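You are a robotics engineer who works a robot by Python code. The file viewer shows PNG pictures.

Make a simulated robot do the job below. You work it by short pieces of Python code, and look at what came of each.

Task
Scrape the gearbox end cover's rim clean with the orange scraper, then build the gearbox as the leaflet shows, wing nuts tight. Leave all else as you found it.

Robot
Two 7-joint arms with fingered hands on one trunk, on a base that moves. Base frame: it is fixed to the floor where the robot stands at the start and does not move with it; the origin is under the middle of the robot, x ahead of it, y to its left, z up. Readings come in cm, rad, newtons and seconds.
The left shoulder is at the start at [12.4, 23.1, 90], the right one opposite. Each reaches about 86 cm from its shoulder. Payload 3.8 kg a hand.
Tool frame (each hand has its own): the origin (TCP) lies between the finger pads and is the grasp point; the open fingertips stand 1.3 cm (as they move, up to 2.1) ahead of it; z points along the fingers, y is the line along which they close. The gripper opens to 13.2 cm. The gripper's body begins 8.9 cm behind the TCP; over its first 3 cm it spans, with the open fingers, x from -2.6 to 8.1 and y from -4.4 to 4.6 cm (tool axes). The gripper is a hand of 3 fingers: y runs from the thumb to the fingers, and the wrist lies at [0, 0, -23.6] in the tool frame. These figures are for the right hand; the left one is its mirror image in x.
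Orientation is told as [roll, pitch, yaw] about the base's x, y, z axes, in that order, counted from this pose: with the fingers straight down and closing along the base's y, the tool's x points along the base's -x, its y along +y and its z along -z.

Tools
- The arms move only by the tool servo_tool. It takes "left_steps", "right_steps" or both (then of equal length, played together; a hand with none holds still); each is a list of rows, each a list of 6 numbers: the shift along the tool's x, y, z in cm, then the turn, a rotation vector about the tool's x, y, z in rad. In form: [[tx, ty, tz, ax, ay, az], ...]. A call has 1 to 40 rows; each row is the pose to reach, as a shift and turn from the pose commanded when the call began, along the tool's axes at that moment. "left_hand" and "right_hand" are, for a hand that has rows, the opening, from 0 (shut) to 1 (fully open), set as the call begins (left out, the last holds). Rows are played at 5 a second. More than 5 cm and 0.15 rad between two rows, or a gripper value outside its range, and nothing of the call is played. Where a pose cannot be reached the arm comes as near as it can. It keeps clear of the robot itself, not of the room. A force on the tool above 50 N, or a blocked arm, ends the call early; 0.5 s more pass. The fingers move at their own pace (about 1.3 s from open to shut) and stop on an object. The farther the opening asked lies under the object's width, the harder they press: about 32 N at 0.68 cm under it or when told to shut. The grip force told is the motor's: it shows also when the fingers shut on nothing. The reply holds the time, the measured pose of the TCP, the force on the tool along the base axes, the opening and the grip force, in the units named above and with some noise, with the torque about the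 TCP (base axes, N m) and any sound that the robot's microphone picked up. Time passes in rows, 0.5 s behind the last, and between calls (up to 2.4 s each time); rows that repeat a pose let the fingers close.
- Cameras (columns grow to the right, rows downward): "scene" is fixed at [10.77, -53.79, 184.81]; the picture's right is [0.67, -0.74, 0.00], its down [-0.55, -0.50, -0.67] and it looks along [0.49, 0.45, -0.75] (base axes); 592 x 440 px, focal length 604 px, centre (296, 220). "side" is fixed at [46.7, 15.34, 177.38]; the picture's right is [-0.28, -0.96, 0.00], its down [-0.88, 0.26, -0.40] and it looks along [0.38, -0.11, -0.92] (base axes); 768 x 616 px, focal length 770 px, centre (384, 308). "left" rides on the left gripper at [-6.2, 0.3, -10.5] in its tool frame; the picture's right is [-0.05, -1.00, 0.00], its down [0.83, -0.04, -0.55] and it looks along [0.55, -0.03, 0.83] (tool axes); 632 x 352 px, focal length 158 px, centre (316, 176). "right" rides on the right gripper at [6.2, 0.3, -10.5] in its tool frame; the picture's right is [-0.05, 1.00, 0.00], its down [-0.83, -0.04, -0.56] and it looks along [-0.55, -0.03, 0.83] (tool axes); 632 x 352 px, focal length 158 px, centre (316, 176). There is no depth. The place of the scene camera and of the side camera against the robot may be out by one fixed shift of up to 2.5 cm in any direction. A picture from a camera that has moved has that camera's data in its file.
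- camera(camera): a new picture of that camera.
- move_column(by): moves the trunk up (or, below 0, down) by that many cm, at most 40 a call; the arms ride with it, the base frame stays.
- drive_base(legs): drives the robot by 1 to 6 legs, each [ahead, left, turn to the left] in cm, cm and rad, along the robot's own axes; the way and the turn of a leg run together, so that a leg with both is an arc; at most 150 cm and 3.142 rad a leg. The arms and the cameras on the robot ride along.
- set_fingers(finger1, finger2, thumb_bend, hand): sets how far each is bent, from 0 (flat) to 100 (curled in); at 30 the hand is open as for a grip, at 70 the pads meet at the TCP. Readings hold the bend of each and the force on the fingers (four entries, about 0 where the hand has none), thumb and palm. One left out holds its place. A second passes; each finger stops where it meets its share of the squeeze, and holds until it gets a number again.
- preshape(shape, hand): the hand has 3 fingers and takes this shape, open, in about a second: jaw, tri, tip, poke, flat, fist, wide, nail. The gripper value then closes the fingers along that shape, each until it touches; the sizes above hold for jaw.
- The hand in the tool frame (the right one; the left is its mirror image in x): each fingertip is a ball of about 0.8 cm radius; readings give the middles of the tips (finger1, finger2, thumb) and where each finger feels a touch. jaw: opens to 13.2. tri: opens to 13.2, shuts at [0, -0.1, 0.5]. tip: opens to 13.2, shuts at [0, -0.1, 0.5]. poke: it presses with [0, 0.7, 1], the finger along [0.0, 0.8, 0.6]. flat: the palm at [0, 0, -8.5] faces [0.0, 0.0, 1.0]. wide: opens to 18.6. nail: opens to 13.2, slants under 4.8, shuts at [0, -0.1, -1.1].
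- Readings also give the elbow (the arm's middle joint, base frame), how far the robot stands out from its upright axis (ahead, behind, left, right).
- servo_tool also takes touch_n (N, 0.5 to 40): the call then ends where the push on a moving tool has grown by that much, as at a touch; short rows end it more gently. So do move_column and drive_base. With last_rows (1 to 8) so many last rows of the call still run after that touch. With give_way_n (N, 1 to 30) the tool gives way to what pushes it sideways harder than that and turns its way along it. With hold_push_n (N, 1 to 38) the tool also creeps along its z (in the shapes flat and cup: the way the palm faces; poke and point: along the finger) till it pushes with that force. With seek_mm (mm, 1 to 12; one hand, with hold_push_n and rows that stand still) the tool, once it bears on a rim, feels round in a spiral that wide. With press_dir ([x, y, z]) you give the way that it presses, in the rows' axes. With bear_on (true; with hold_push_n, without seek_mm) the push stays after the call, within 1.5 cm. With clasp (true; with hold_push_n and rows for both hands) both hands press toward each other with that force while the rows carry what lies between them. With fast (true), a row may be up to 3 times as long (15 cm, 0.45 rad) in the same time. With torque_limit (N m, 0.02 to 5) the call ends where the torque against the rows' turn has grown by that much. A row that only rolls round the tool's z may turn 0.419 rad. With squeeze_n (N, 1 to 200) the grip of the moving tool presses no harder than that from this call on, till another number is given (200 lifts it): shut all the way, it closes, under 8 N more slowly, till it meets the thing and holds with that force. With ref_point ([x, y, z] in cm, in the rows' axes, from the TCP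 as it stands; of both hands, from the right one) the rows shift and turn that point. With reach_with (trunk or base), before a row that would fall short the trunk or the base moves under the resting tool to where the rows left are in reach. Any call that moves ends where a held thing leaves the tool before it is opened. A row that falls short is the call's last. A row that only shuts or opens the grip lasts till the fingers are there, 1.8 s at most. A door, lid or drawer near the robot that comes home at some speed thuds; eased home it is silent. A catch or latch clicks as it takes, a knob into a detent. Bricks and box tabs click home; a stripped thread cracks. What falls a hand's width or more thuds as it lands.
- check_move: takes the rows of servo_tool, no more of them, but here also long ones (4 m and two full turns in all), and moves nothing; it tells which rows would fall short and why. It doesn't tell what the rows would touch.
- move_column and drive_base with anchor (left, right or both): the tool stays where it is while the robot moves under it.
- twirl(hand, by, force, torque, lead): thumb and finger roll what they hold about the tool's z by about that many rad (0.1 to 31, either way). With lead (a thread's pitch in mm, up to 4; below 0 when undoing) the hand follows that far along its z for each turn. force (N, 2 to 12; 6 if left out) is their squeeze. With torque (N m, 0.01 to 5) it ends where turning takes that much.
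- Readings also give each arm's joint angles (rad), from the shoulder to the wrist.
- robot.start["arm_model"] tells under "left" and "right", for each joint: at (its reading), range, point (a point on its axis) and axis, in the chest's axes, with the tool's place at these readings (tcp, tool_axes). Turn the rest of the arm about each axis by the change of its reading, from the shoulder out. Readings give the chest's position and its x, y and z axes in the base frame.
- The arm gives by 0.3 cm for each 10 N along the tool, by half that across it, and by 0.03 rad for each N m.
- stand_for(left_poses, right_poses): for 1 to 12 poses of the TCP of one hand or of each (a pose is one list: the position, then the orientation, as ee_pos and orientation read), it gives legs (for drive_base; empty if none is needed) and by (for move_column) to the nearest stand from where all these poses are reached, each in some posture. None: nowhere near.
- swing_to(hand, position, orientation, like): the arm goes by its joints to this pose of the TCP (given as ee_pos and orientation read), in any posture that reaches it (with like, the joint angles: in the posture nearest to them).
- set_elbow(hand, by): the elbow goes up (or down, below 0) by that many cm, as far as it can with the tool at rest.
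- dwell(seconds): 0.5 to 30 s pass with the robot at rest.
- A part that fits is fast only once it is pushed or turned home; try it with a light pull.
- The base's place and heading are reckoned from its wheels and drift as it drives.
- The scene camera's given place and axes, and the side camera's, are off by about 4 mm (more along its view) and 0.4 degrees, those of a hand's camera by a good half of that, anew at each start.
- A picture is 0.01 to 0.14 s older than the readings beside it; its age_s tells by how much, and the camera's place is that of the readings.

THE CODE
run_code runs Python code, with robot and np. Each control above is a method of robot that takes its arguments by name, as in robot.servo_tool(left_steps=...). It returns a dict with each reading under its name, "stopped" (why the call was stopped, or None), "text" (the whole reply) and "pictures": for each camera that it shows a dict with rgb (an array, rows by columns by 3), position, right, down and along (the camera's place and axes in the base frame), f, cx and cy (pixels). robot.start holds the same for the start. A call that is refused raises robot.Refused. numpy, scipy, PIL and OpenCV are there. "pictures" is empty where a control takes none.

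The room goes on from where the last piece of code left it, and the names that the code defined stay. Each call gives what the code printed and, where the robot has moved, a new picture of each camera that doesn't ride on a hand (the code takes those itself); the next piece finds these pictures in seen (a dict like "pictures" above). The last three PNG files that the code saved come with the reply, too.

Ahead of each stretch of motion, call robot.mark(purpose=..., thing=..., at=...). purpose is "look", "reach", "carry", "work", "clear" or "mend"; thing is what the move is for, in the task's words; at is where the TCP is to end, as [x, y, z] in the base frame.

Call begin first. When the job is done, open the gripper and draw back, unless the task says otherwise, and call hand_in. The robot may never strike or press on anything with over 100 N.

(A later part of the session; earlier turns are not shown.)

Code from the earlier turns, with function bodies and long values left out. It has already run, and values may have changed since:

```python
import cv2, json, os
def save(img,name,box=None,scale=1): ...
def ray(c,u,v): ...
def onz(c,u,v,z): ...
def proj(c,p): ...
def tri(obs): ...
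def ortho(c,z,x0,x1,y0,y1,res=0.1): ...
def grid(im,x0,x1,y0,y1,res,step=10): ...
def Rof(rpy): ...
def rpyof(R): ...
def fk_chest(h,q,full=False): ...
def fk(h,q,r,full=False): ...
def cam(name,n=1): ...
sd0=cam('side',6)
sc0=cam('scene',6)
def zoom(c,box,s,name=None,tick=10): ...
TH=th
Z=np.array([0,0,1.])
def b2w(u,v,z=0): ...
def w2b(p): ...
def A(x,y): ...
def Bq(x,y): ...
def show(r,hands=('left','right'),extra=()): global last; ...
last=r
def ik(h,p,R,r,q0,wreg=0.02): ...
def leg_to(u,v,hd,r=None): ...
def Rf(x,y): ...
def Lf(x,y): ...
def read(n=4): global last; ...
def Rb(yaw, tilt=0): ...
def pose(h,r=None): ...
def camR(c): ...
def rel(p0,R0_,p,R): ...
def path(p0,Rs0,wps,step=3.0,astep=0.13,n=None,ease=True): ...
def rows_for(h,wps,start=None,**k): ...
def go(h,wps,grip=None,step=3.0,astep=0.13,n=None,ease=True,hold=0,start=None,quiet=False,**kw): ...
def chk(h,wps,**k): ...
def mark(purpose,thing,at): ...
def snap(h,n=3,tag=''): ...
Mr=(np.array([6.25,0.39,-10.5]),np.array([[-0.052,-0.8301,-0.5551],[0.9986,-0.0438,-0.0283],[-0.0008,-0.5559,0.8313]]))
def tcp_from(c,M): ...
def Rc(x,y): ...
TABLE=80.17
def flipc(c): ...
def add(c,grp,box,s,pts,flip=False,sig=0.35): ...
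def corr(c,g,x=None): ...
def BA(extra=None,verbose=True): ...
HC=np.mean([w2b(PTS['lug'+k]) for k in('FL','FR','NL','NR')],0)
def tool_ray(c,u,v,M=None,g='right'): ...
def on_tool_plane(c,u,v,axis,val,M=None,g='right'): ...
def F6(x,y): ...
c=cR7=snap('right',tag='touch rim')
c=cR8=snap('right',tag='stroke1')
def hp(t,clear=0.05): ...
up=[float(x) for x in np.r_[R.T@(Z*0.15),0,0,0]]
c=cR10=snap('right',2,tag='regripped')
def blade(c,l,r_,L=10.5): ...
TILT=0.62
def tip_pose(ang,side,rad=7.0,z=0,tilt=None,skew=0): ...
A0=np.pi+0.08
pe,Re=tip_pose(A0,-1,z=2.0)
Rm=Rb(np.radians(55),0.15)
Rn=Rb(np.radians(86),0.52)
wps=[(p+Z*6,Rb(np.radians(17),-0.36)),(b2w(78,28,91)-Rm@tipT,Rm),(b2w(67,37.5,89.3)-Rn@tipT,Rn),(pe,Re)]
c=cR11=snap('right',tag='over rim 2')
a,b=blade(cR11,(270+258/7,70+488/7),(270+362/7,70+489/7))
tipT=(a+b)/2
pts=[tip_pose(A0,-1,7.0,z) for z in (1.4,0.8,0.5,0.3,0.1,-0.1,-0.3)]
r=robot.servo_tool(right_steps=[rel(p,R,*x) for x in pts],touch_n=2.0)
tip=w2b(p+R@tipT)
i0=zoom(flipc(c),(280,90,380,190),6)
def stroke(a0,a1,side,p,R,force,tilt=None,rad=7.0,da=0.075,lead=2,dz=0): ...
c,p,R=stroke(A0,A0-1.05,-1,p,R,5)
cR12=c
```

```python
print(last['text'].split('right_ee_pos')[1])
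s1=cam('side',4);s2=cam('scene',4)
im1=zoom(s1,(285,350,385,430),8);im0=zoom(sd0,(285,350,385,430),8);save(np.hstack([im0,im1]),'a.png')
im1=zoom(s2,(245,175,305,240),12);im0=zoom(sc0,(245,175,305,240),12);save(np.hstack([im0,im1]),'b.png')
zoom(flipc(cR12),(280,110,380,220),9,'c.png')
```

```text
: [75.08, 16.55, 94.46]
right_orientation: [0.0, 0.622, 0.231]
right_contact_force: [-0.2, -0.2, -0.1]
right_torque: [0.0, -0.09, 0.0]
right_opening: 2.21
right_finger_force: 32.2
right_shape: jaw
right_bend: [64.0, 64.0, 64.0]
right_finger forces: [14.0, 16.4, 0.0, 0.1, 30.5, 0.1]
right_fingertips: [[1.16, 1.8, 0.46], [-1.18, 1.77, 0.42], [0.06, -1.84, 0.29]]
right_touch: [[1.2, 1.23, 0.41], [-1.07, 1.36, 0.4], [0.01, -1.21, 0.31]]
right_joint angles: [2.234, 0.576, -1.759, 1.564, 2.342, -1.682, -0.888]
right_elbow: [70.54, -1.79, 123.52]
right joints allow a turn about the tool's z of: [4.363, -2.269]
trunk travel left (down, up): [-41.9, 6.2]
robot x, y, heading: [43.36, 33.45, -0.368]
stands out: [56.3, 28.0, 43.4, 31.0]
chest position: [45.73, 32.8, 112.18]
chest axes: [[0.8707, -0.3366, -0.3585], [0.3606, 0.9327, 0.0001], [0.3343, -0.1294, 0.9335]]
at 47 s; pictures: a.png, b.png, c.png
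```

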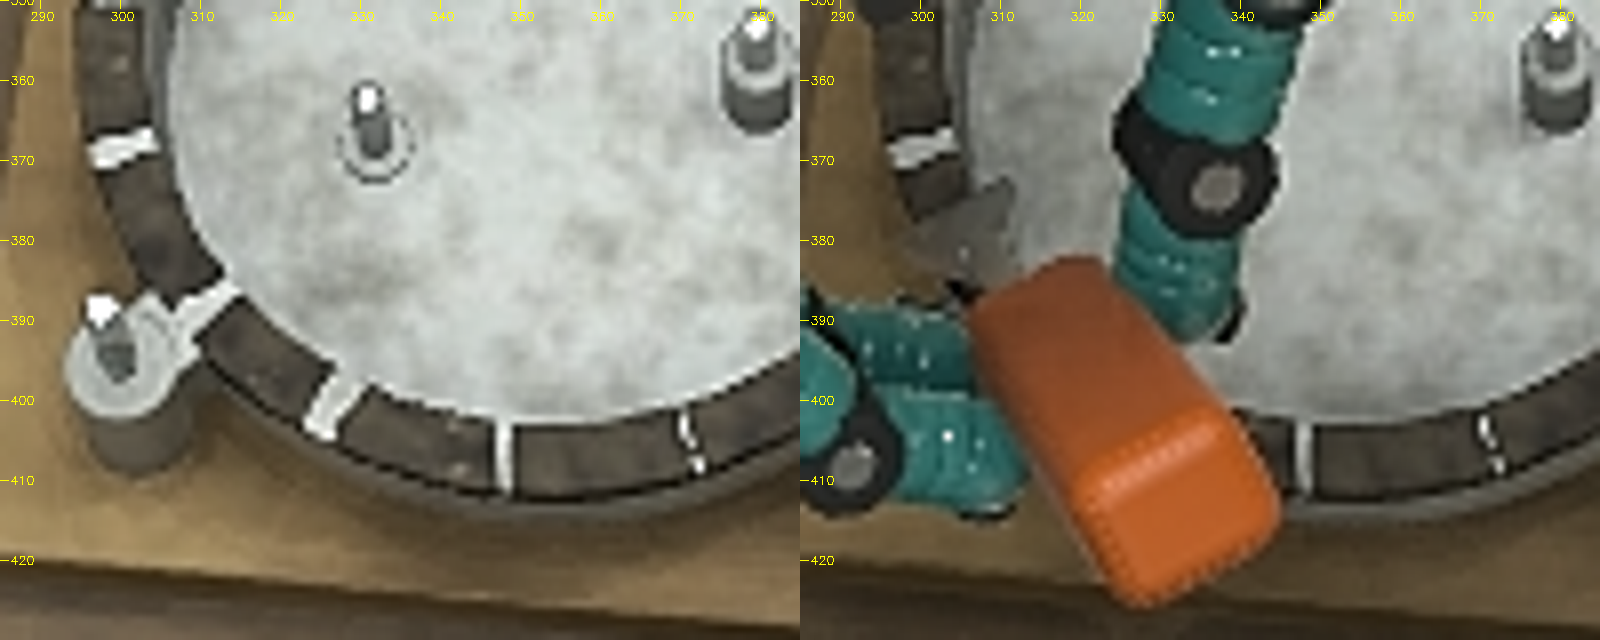

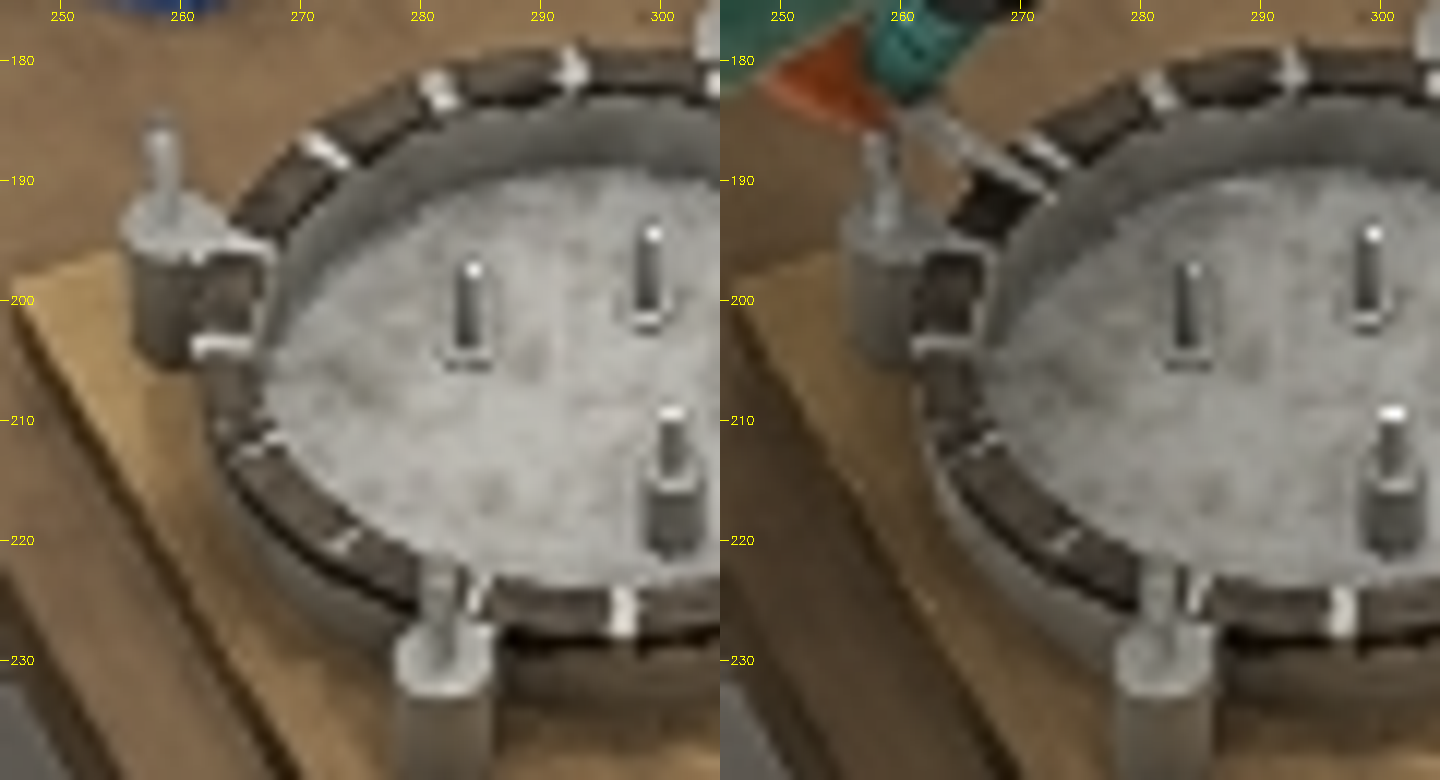

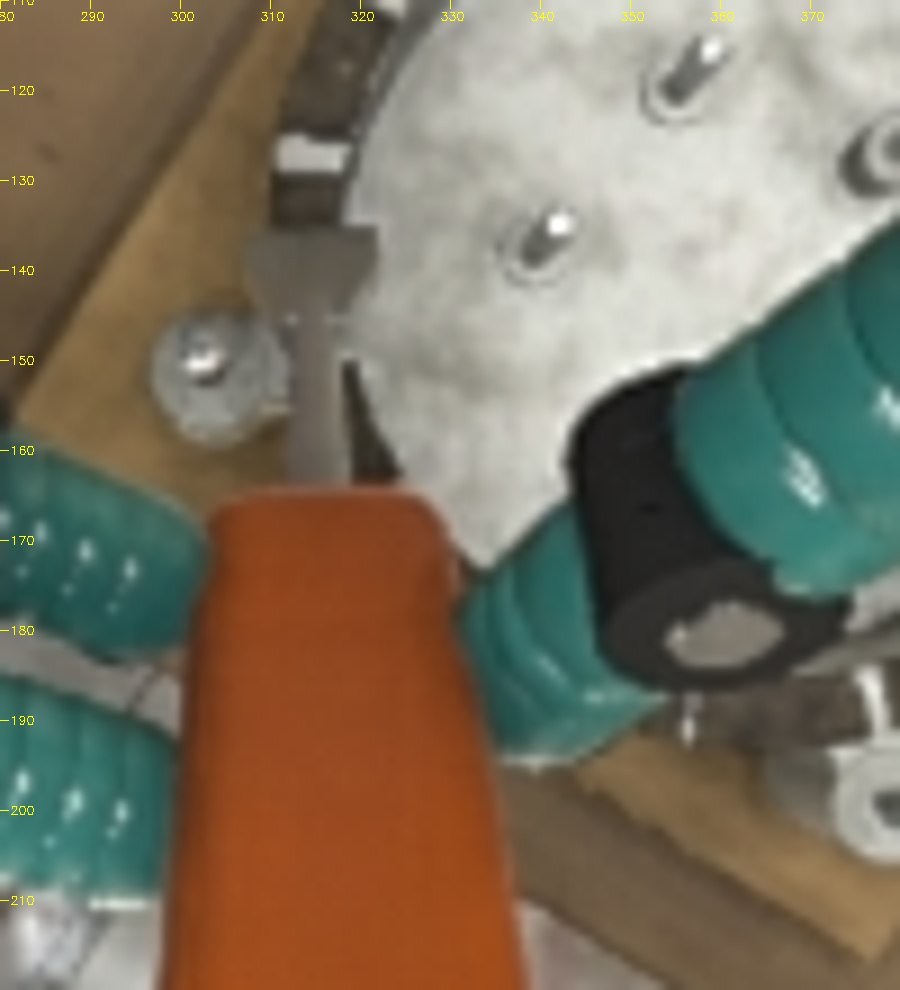

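```python
tip=w2b(p+R@tipT);ang=np.arctan2(tip[1]-HC[1],tip[0]-HC[0]);z0=tip[2]-HC[2];print(ang,z0)
ang=A0-1.05
cur=tip_pose(ang,-1,7.0,z0)
def step_to(ang,z,n=2,tilt=None,side=-1,rad=7.0,**kw):
    global cur
    nx=tip_pose(ang,side,rad,z,tilt=tilt)
    rows=[rel(*cur,*x) for x in path(*cur,[nx],n=n,ease=False)]
    r=robot.servo_tool(right_steps=rows,**kw);cur=nx
    globals()['last']=r
    F=np.array(r['right_contact_force']);T=np.array(r['right_torque']);hd=TH+ang+side*np.pi/2
    h=np.array([np.cos(hd),np.sin(hd),0]);l=np.cross(Z,h)
    c=snap('right',1,tag='probe');p,R=tcp_from(c,Mr)
    print(f"ang {ang:.3f} Fn {F[2]+1:.1f} Ffwd {F@h:.1f} Fleft {F@l:.1f} Tpitch {T@l:.3f} tipz {w2b(p+R@tipT)[2]:.2f}",r['stopped'],r['right_fingertips'],[l for l in r['text'].split('\n') if 'sound' in l or 'hear' in l])
    return c
mark('work','end cover rim',tip_pose(ang-0.3,-1)[0])
ims=[]
for da,dz in ((0.03,-0.25),(0.07,-0.4),(0.12,-0.4),(0.17,-0.4),(0.22,-0.4)):
    c=step_to(ang-da,z0+dz);ims.append(zoom(flipc(c),(295,110,335,170),8))
    F=np.array(last['right_contact_force'])
    if np.linalg.norm(F)>14: break
save(np.hstack(ims),'a.png')
```

```text
2.19749670216361 0.16014379719869964
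ang 2.142 Fn 4.4 Ffwd -2.5 Fleft -0.0 Tpitch -0.047 tipz 84.81 None [[1.16, 1.8, 0.46], [-1.18, 1.77, 0.42], [0.06, -1.84, 0.29]] []
ang 2.102 Fn 12.8 Ffwd -7.6 Fleft -0.4 Tpitch -0.007 tipz 84.89 None [[1.16, 1.8, 0.46], [-1.18, 1.77, 0.42], [0.06, -1.84, 0.29]] []
at 49 s; pictures: scene, side, a.png
```

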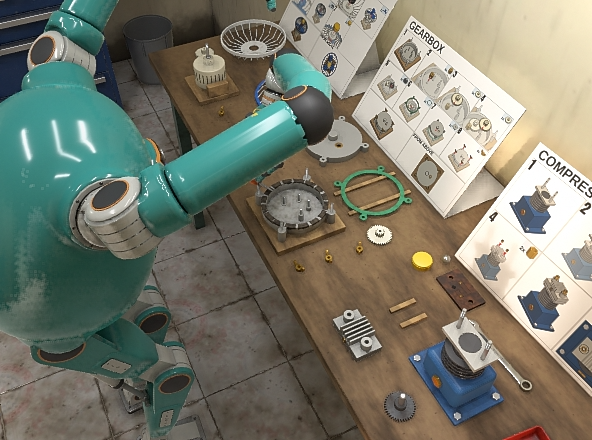

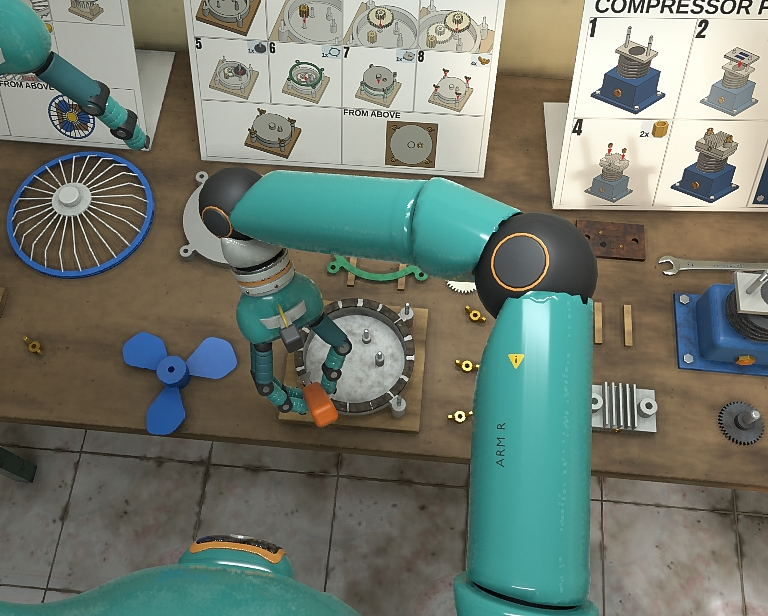

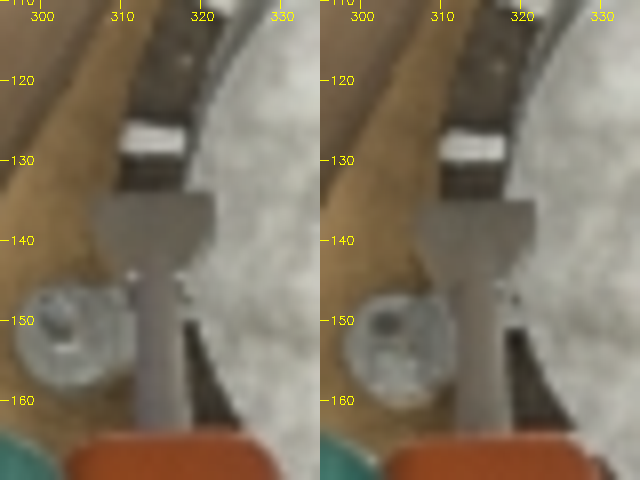

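```python
ang=ang-0.07;z1=z0-0.4
N=10
pts=[tip_pose(ang-0.7*t,-1,7.0,z1,tilt=0.62-0.10*min(1,3*t)) for t in np.arange(1,N+1)/N]
mark('work','end cover rim',pts[-1][0])
r=robot.servo_tool(right_steps=[rel(*cur,*x) for x in pts],hold_push_n=9,press_dir=[float(x) for x in cur[1].T@(-Z)]);show(r,('right',),extra=('right_fingertips','right_finger forces'))
c=cR13=snap('right',2,tag='stroke3');p,R=tcp_from(c,Mr);print('tip',w2b(p+R@tipT))
ang=ang-0.7
zoom(flipc(c),(280,110,380,220),7,'a.png')
s2=cam('scene',3)
im1=zoom(s2,(245,165,325,240),10);im0=zoom(sc0,(245,165,325,240),10);save(np.hstack([im0,im1]),'b.png')
```

```text
t 51.2 stopped: None
right pos [80.   19.92 93.4 ] rpy [-0.004  0.523 -0.538] F [-4.1, 2.4, 6.4] T [-0.04, -0.13, 0.08] open 2.21 grip 31.7 q [ 2.19  0.67 -1.75  1.52  2.44 -1.39 -0.34]
  | right_finger forces: [14.1, 17.6, 0.0, 0.0, 31.8, 0.1]
  | right_fingertips: [[1.16, 1.8, 0.46], [-1.18, 1.77, 0.42], [0.06, -1.84, 0.29]]
  | right joints allow a turn about the tool's z of: [3.665, -2.967]
tip [73.12 46.19 84.51]
at 51 s; pictures: scene, side, a.png, b.png
```

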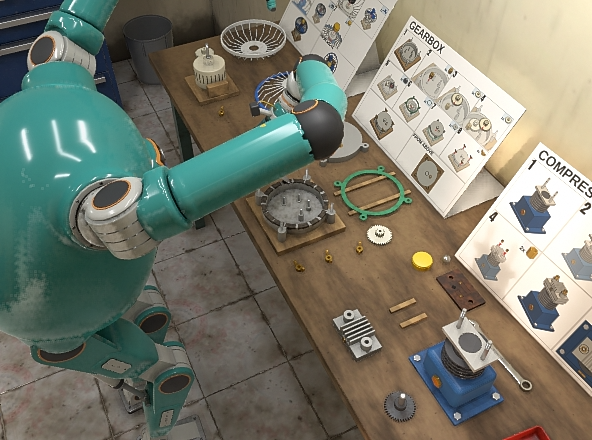

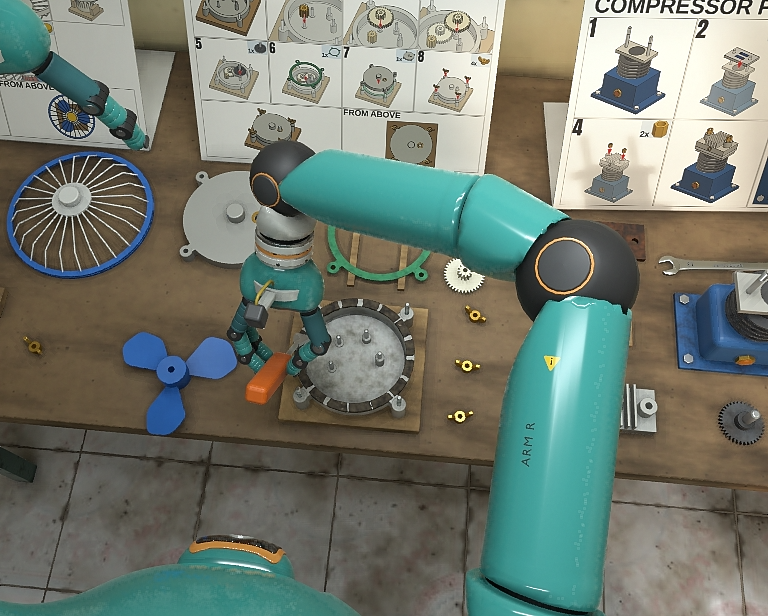

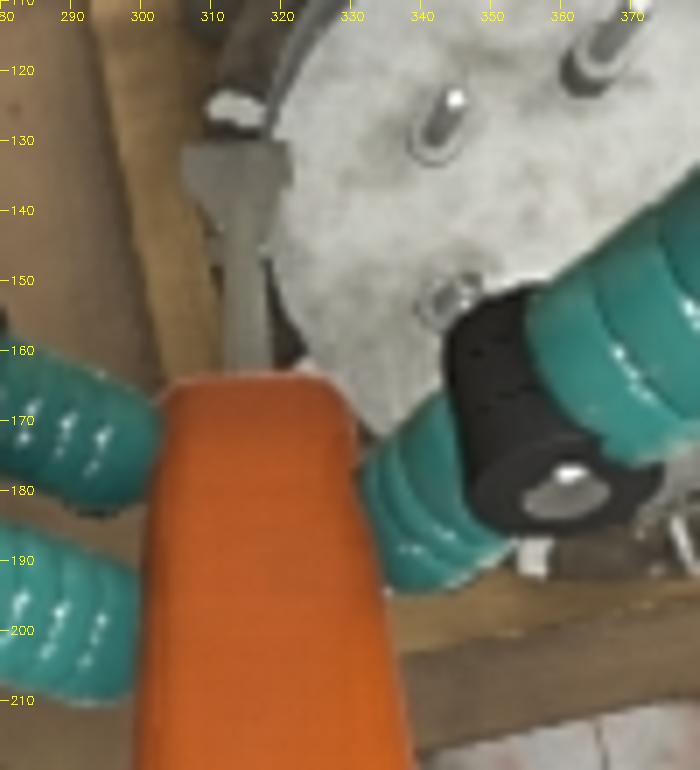

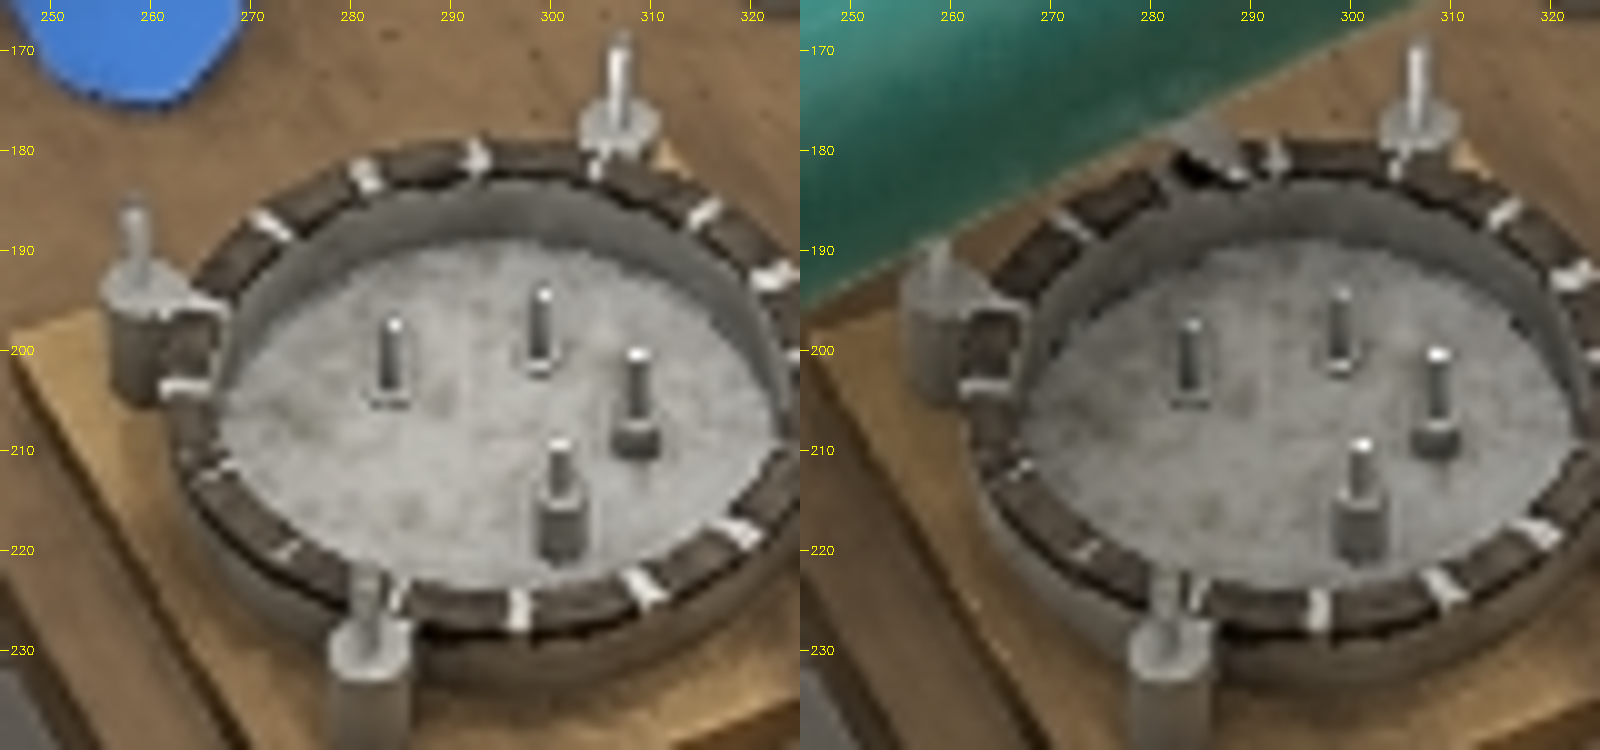

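```python
tip=w2b(p+R@tipT);z1=tip[2]-HC[2]-0.1
cur=(p,R)
N=10
pts=[tip_pose(ang-0.7*t,-1,6.95,z1,tilt=0.52+0.06*min(1,3*t)) for t in np.arange(1,N+1)/N]
mark('work','end cover rim',pts[-1][0])
r=robot.servo_tool(right_steps=[rel(*cur,*x) for x in pts],hold_push_n=15,press_dir=[float(x) for x in cur[1].T@(-Z)]);show(r,('right',),extra=('right_fingertips','right_finger forces'))
c=cR14=snap('right',2,tag='stroke4');p,R=tcp_from(c,Mr);print('tip',w2b(p+R@tipT))
ang=ang-0.7
zoom(flipc(c),(280,110,400,220),7,'a.png')
s2=cam('scene',3)
im1=zoom(s2,(245,165,325,240),10);im0=zoom(sc0,(245,165,325,240),10);save(np.hstack([im0,im1]),'b.png')
s1=cam('side',3)
im1=zoom(s1,(275,285,435,440),5);im0=zoom(sd0,(275,285,435,440),5);save(np.hstack([im0,im1]),'c.png')
```

```text
t 53.7 stopped: None
right pos [86.78 17.93 92.27] rpy [ 0.003  0.574 -1.237] F [0.4, 0.5, 0.5] T [-0.08, -0.07, 0.04] open 2.0 grip 32.3 q [ 2.11  0.81 -1.77  1.49  2.5  -1.11  0.08]
  | right_finger forces: [12.3, 16.2, 0.0, 0.1, 28.2, 0.0]
  | right_fingertips: [[1.2, 1.71, 0.43], [-1.21, 1.7, 0.47], [-0.02, -1.5, 0.17]]
  | right joints allow a turn about the tool's z of: [3.142, -3.316]
tip [77.77 43.77 82.95]
at 54 s; pictures: scene, side, a.png, b.png, c.png
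```

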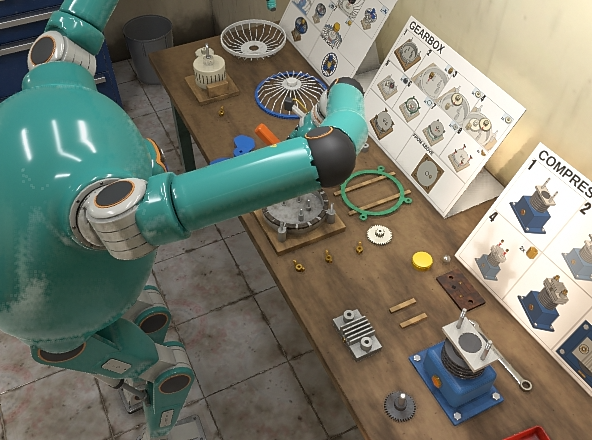

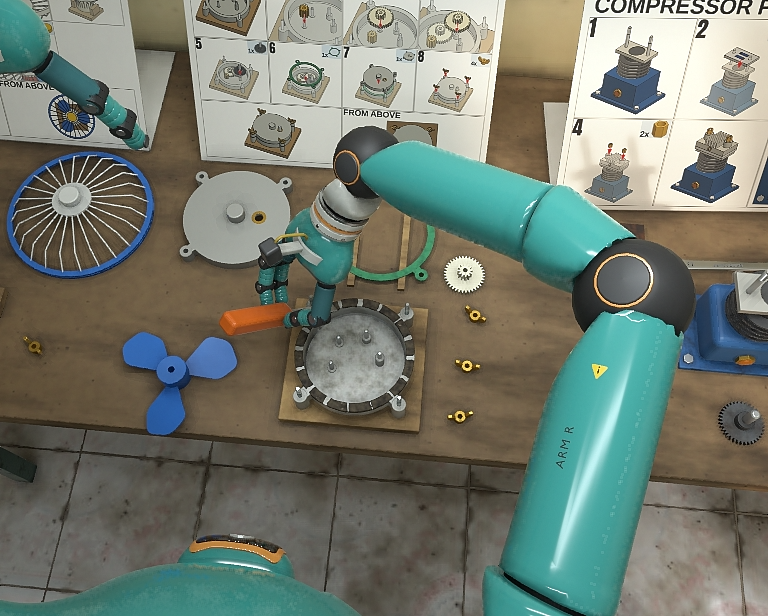

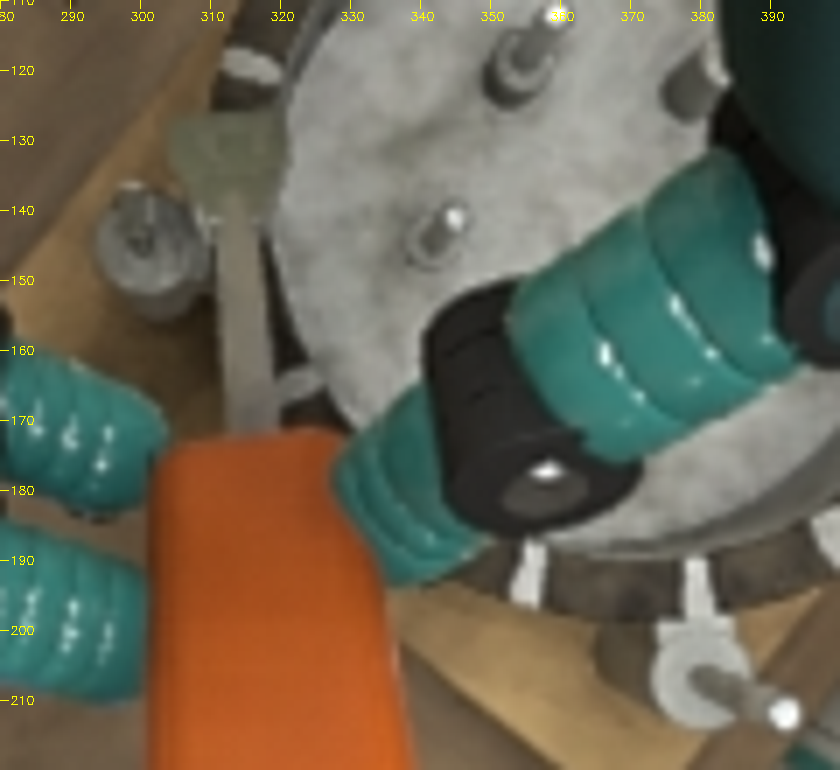

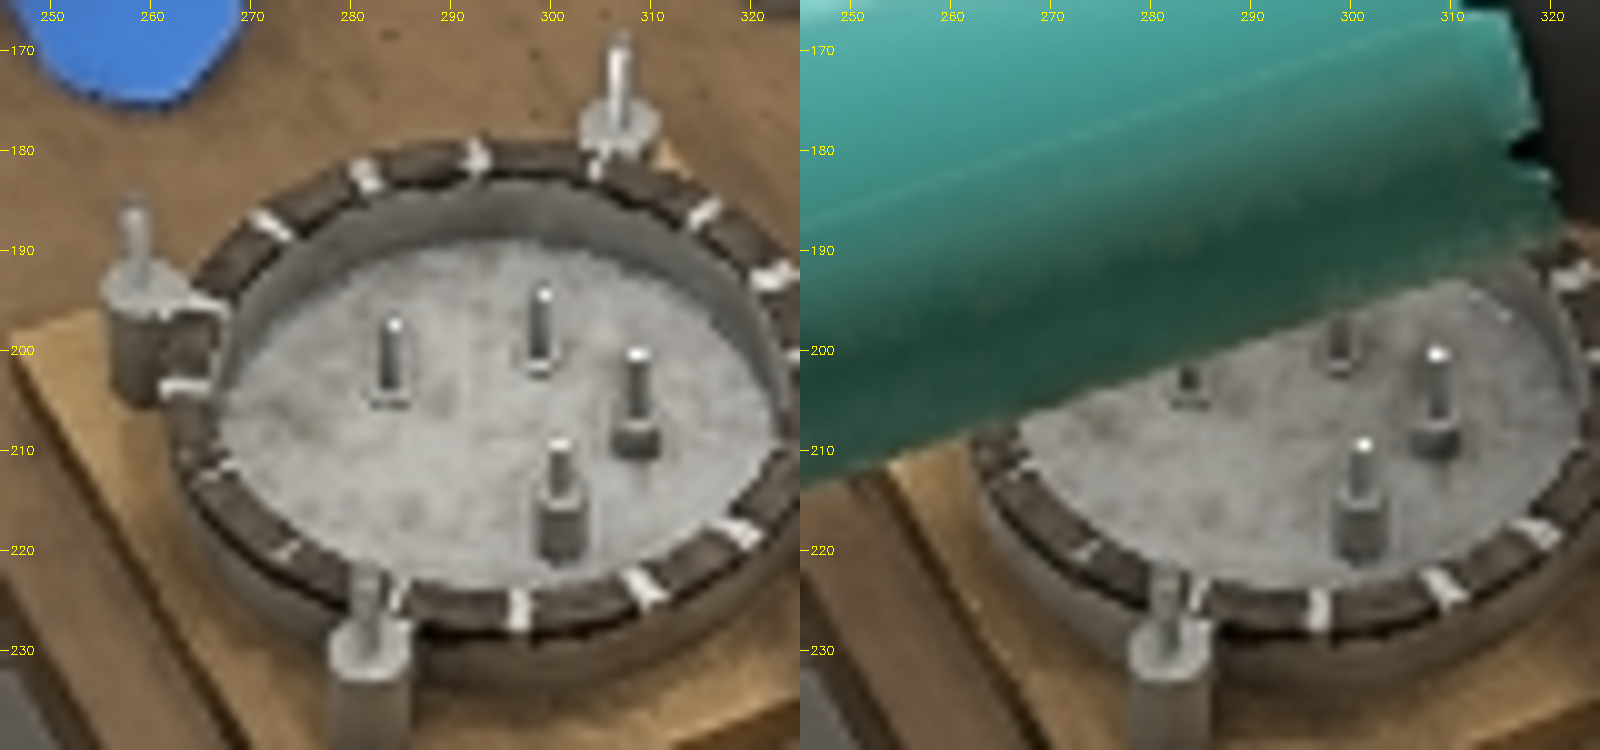

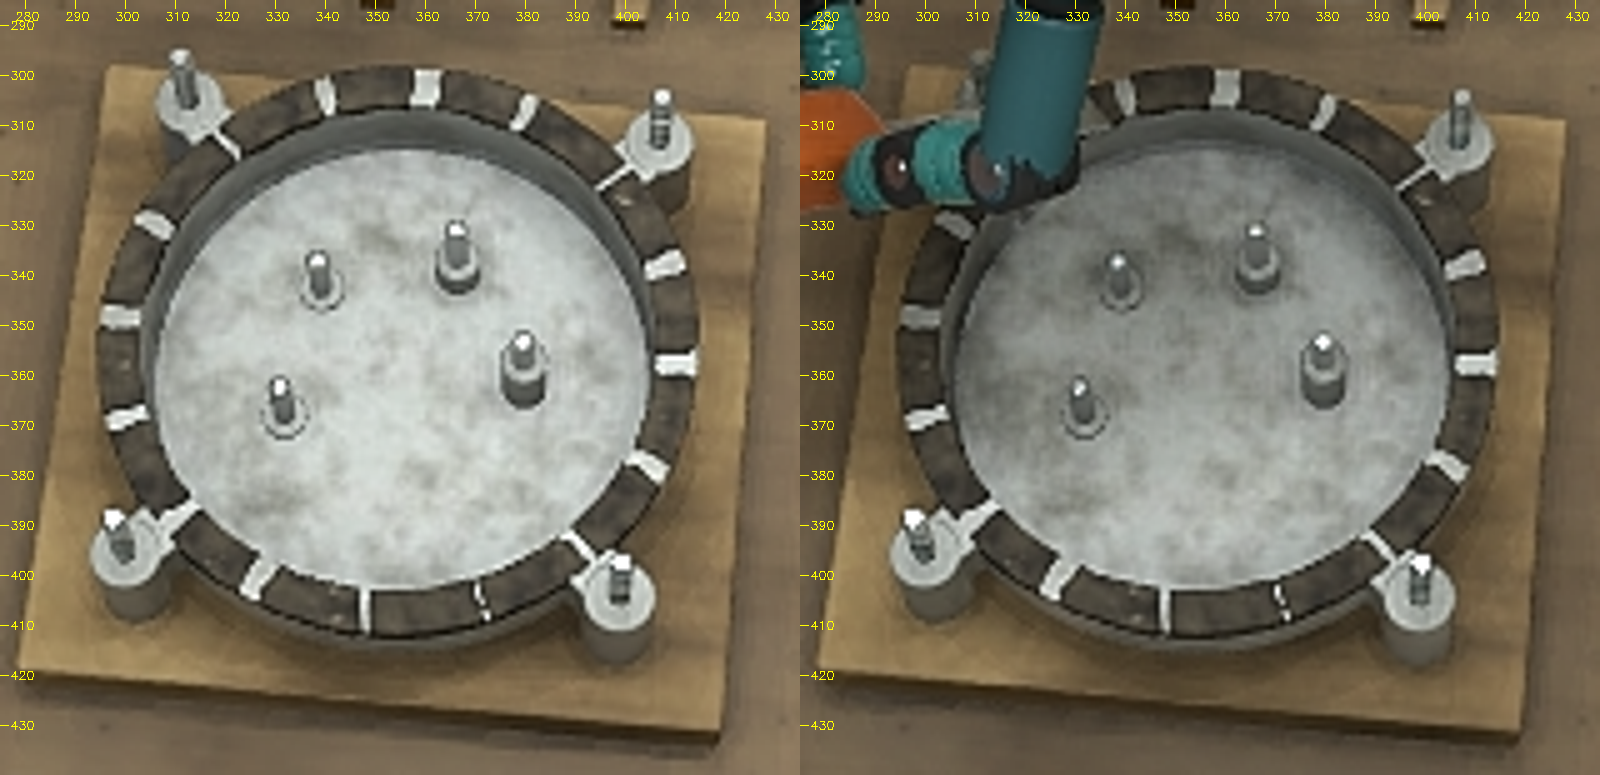

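```python
print(last['text'].split('right_ee_pos')[1])
def blade_on_rim(c,l,r_,z=85.0):
    p,R=tcp_from(c,Mr);cc=corr(c,'right')
    return [R.T@(onz(cc,632-u,352-v,z)-p) for u,v in (l,r_)]
for nm,c,l,r_ in (('cR7',cR7,(260+257/6,20+432/6),(260+371/6,20+426/6)),('cR8',cR8,(260+251/6,20+379/6),(260+370/6,20+371/6)),('cR12',cR12,(280+245/9,110+229/9),(280+378/9,110+226/9)),('cR13',cR13,(280+181/7,110+143/7),(280+288/7,110+140/7)),('cR14',cR14,(280+169/7,110+119/7),(280+287/7,110+109/7))):
    a,b=blade_on_rim(c,l,r_);p_,R_=tcp_from(c,Mr);m=(a+b)/2;d=R_@(m-[0,0,0.4]);tip=w2b(p_+R_@m)
    print(nm,a,b,'width',np.linalg.norm(a-b).round(2),'L',np.linalg.norm(d).round(2),'theta',np.degrees(np.arcsin(-d[2]/np.linalg.norm(d))).round(1),'rad',np.hypot(*(tip-HC)[:2]).round(2),'ang',np.arctan2(tip[1]-HC[1],tip[0]-HC[0]).round(2))
c=snap('right',6,tag='grip check');zoom(flipc(c),(250,100,400,352),4,'a.png')
```

```text
: [86.78, 17.93, 92.27]
right_orientation: [0.003, 0.574, -1.237]
right_contact_force: [0.4, 0.5, 0.5]
right_torque: [-0.08, -0.07, 0.04]
right_opening: 2.0
right_finger_force: 32.3
right_shape: jaw
right_bend: [65.0, 64.0, 65.0]
right_finger forces: [12.3, 16.2, 0.0, 0.1, 28.2, 0.0]
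right_fingertips: [[1.2, 1.71, 0.43], [-1.21, 1.7, 0.47], [-0.02, -1.5, 0.17]]
right_touch: [[1.08, 1.14, 0.52], [-1.07, 1.23, 0.45], [-0.05, -1.18, 0.16]]
right_joint angles: [2.108, 0.81, -1.773, 1.491, 2.499, -1.108, 0.084]
right_elbow: [66.94, -9.37, 121.31]
right joints allow a turn about the tool's z of: [3.142, -3.316]
trunk travel left (down, up): [-41.9, 6.2]
robot x, y, heading: [43.36, 33.45, -0.368]
stands out: [60.6, 28.0, 43.5, 39.3]
chest position: [45.68, 32.74, 112.15]
chest axes: [[0.8707, -0.3367, -0.3585], [0.3607, 0.9327, -0.0001], [0.3344, -0.1292, 0.9335]]
cR7 [-10.65   0.94  -0.98] [-10.69  -1.11  -1.01] width 2.05 L 10.76 theta 30.2 rad 7.16 ang 3.0
cR8 [-10.48   0.97  -1.97] [-10.54  -1.05  -2.02] width 2.02 L 10.78 theta 32.5 rad 6.71 ang 2.2
cR12 [-10.04   0.73   4.54] [-10.02  -1.26   4.56] width 1.99 L 10.86 theta 58.3 rad 6.95 ang 2.11
cR13 [-10.25   0.88   3.87] [-10.24  -1.14   3.88] width 2.01 L 10.82 theta 48.8 rad 7.03 ang 1.29
cR14 [-9.31  1.03  2.55] [-9.39 -1.02  2.49] width 2.05 L 9.59 theta 45.7 rad 7.34 ang 0.53
at 54 s; pictures: a.png
```

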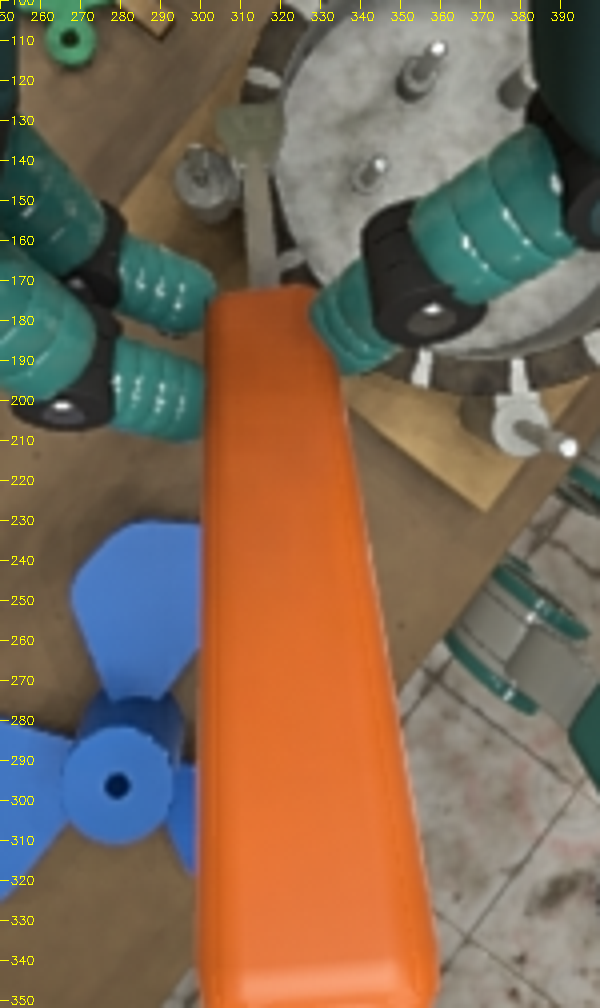

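```python
p,R=tcp_from(c,Mr)
tipT=np.array([-9.3,0,2.8])
yaw=np.radians(13)
Rp=Rb(yaw,-0.26);Pp=b2w(75.4,15.9,TABLE+1.7)
wps=[(p+Z*5.0,R),(b2w(73,34,96),Rb(np.radians(-22),0.2)),(b2w(74.5,19.5,89),Rb(np.radians(7),-0.18)),(Pp+Z*2.4,Rp),(Pp+Z*0.7,Rp)]
for x,y in path(p,R,wps,step=3): print(w2b(x),w2b(x+y@tipT),w2b(x+y@np.array([8.6,0,-1.8])))
mark('mend','orange scraper',Pp)
r=go('right',wps,step=3,start=(p,R))
c=snap('right',2,tag='pre down 2');p,R=tcp_from(c,Mr);print(w2b(p),rpyof(R),w2b(Pp))
zoom(flipc(c),(200,60,440,352),3,'a.png')
s1=cam('side',6);s2=cam('scene',6)
im1=zoom(s1,(275,285,435,440),5);im0=zoom(sd0,(275,285,435,440),5);save(np.hstack([im0,im1]),'b.png')
im1=zoom(s2,(250,165,330,240),10);im0=zoom(sc0,(250,165,330,240),10);save(np.hstack([im0,im1]),'c.png')
```

```text
[74.49 47.97 93.53] [78.53 43.16 86.12] [70.47 52.75 99.71]
[74.49 47.97 96.17] [78.53 43.16 88.77] [ 70.47  52.75 102.36]
[74.47 47.85 97.19] [78.81 43.06 89.94] [ 70.17  52.58 103.22]
[74.21 46.21 97.09] [79.44 41.57 90.35] [ 69.11  50.75 102.63]
[73.78 43.21 96.89] [79.84 38.84 90.69] [ 67.94  47.46 101.89]
[73.34 39.57 96.6 ] [80.16 35.56 90.99] [ 66.81  43.43 101.05]
[73.04 36.   96.26] [80.56 32.44 91.25] [ 65.91  39.39 100.12]
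[73.03 33.12 95.85] [81.15 30.13 91.44] [65.38 35.93 99.14]
[73.16 30.4  95.12] [81.79 28.12 91.3 ] [65.09 32.55 97.87]
[73.36 27.67 94.06] [82.39 26.13 90.84] [64.97 29.12 96.25]
[73.63 25.01 92.74] [82.95 24.25 90.15] [65.02 25.74 94.35]
[73.95 22.51 91.24] [83.47 22.55 89.28] [65.23 22.49 92.27]
[74.34 20.26 89.62] [83.92 21.13 88.3 ] [65.6  19.48 90.07]
[74.82 18.14 87.83] [84.38 19.62 86.97] [66.14 16.8  87.86]
[75.31 16.23 85.53] [84.81 18.18 85.03] [66.71 14.46 85.22]
[75.4  15.9  83.59] [84.86 18.08 83.28] [66.85 13.93 83.12]
[75.4  15.9  82.57] [84.86 18.08 82.25] [66.85 13.93 82.1 ]
t 57.5 stopped: None
right pos [ 76.17 -12.33  82.34] rpy [ 0.002 -0.255 -0.138] F [0.7, 0.3, -0.5] T [-0.01, -0.04, -0.02] open 2.05 grip 32.2 q [ 1.94  1.54 -1.95  2.08  1.37 -0.84 -0.78]
  | right_bend: [65.0, 64.0, 64.0]
  | right_finger forces: [14.1, 14.4, 0.0, 0.0, 28.4, 0.1]
  | right_fingertips: [[1.2, 1.64, 0.4], [-1.21, 1.7, 0.47], [-0.02, -1.5, 0.17]]
  | right joints allow a turn about the tool's z of: [3.665, -2.269]
  bench [75.5  15.91 82.34] rows 17
[75.61 15.81 82.32] [ 0.   -0.26 -0.14] [75.4  15.9  81.87]
at 58 s; pictures: scene, side, a.png, b.png, c.png
```

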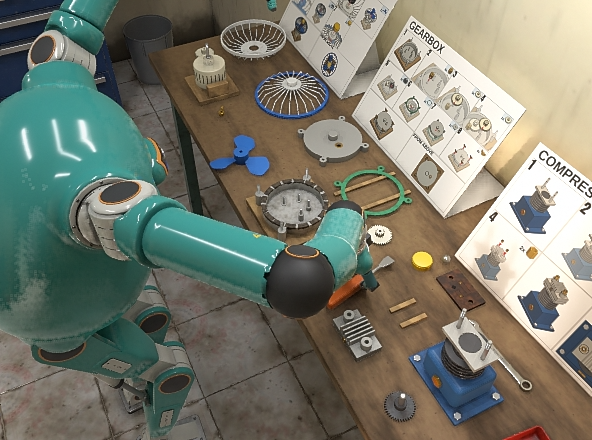

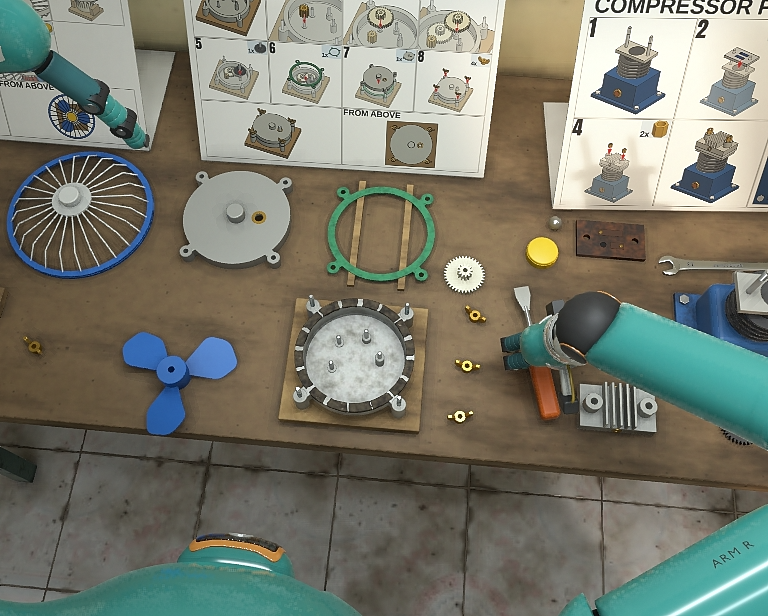

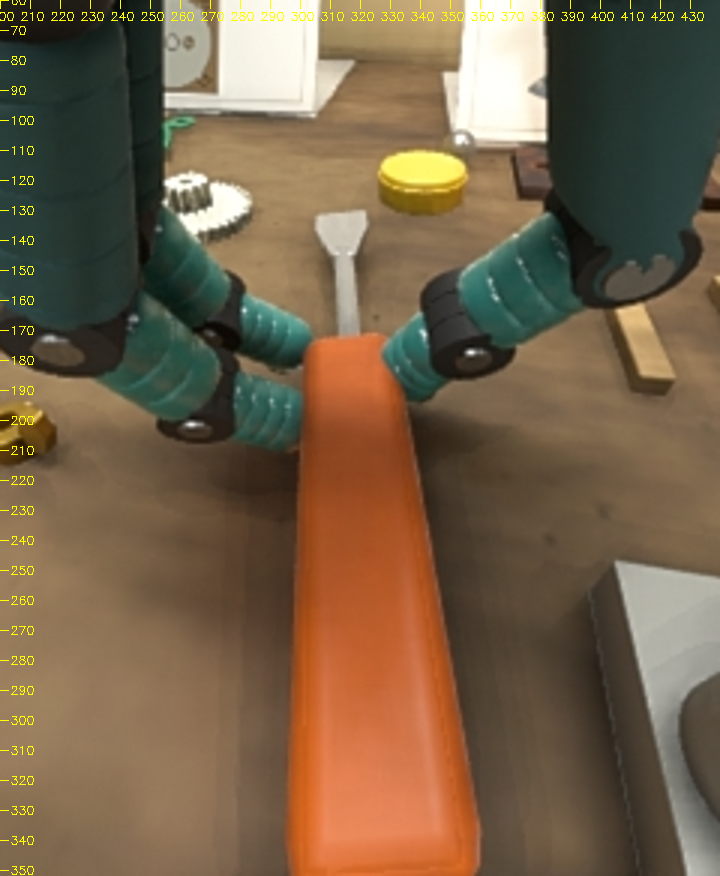

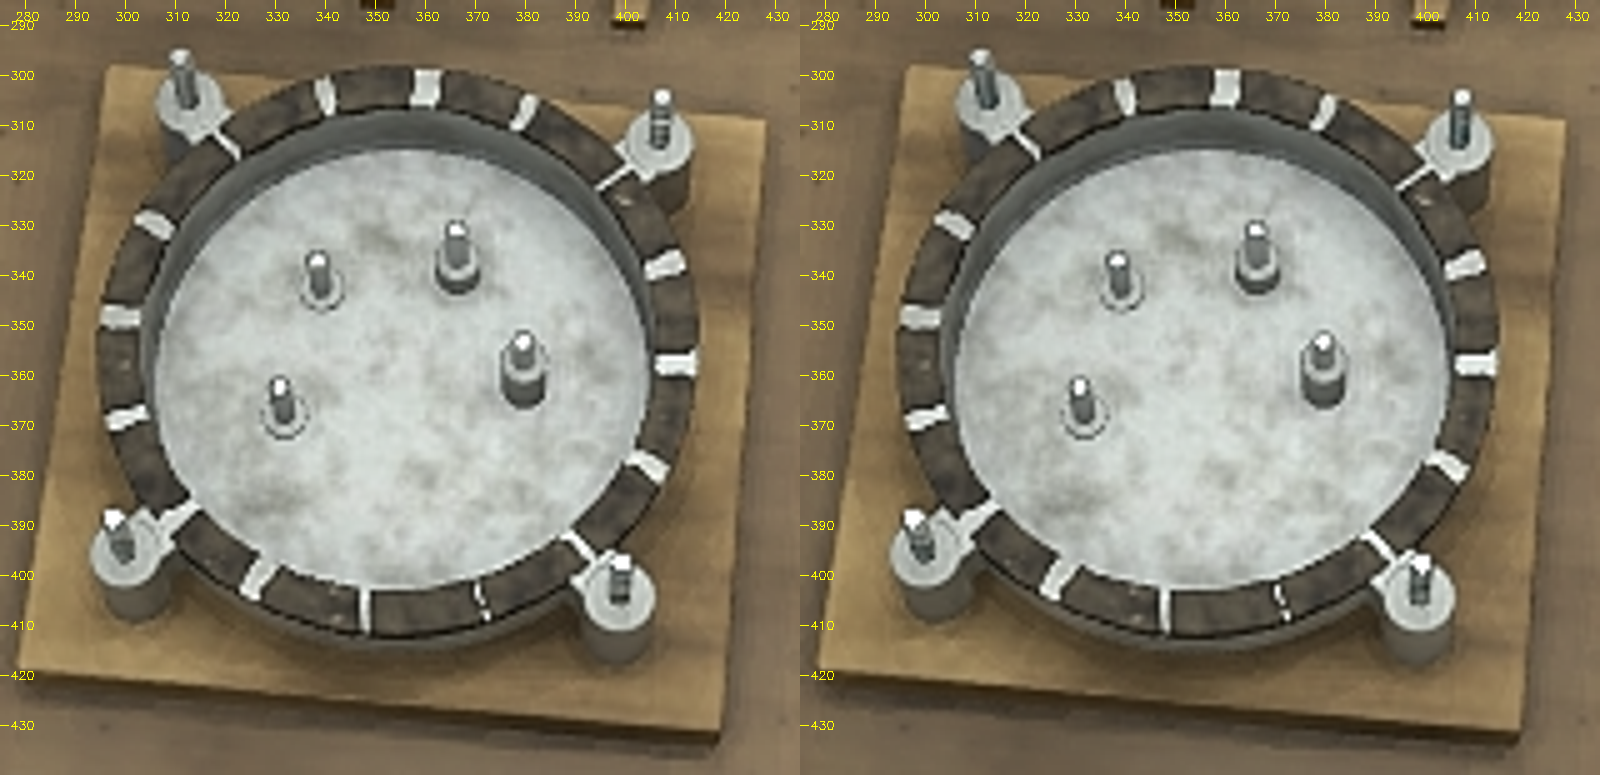

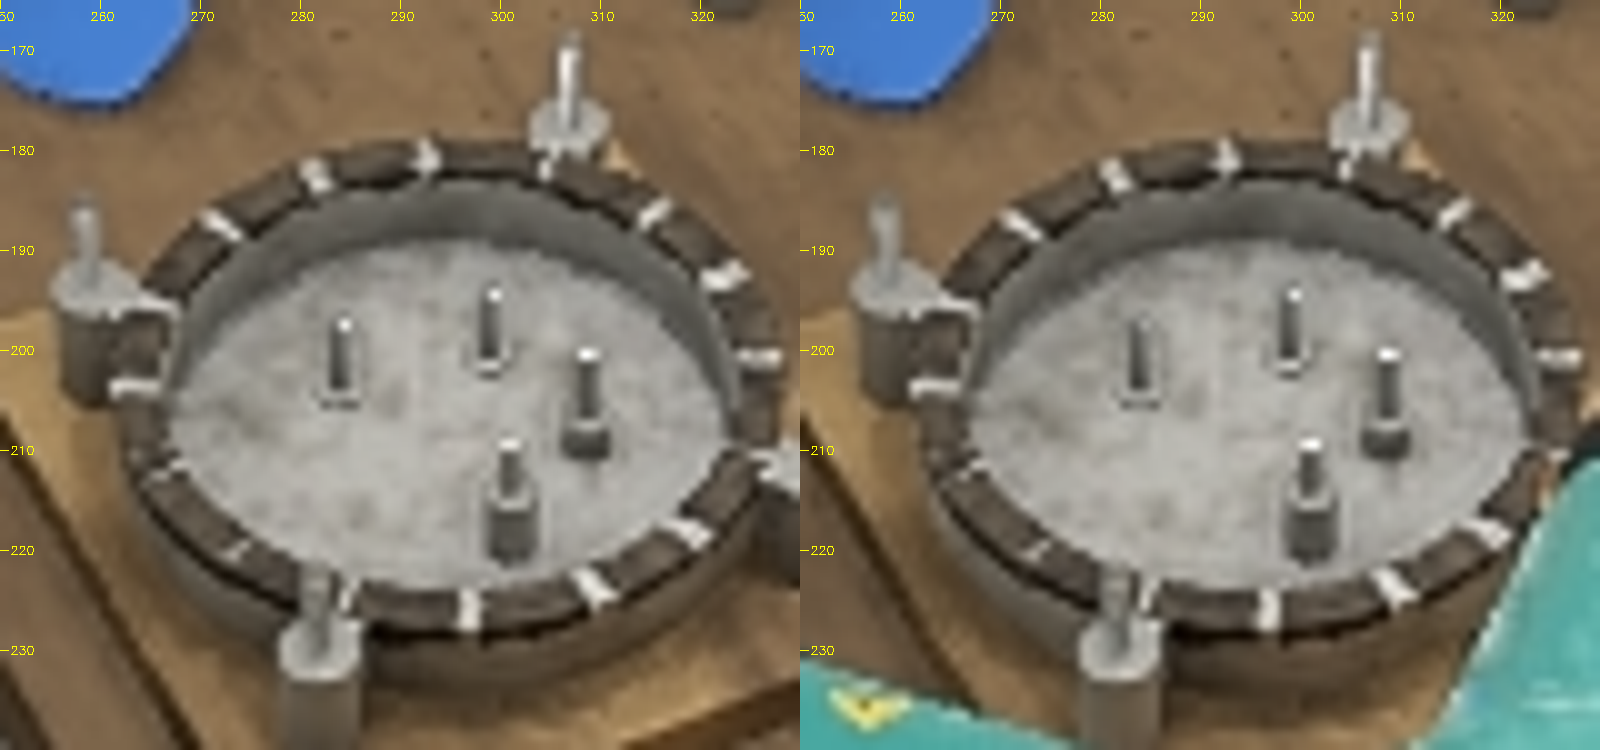

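```python
def diffim(a,b,box,s,gain=5):
    A_=a['rgb'].astype(float)[box[1]:box[3],box[0]:box[2]].mean(2);B_=b['rgb'].astype(float)[box[1]:box[3],box[0]:box[2]].mean(2)
    ratio=cv2.GaussianBlur(A_,(0,0),6)/cv2.GaussianBlur(B_,(0,0),6)
    d=np.clip(128+gain*(B_*ratio-A_),0,255).astype(np.uint8)
    return cv2.resize(np.dstack([d]*3),None,fx=s,fy=s,interpolation=cv2.INTER_CUBIC)
save(np.hstack([diffim(sd0,s1,(275,285,435,440),5),cv2.copyMakeBorder(diffim(sc0,s2,(250,165,330,240),10),0,25,0,0,0)]),'a.png')
```

```text
at 58 s; pictures: a.png
```

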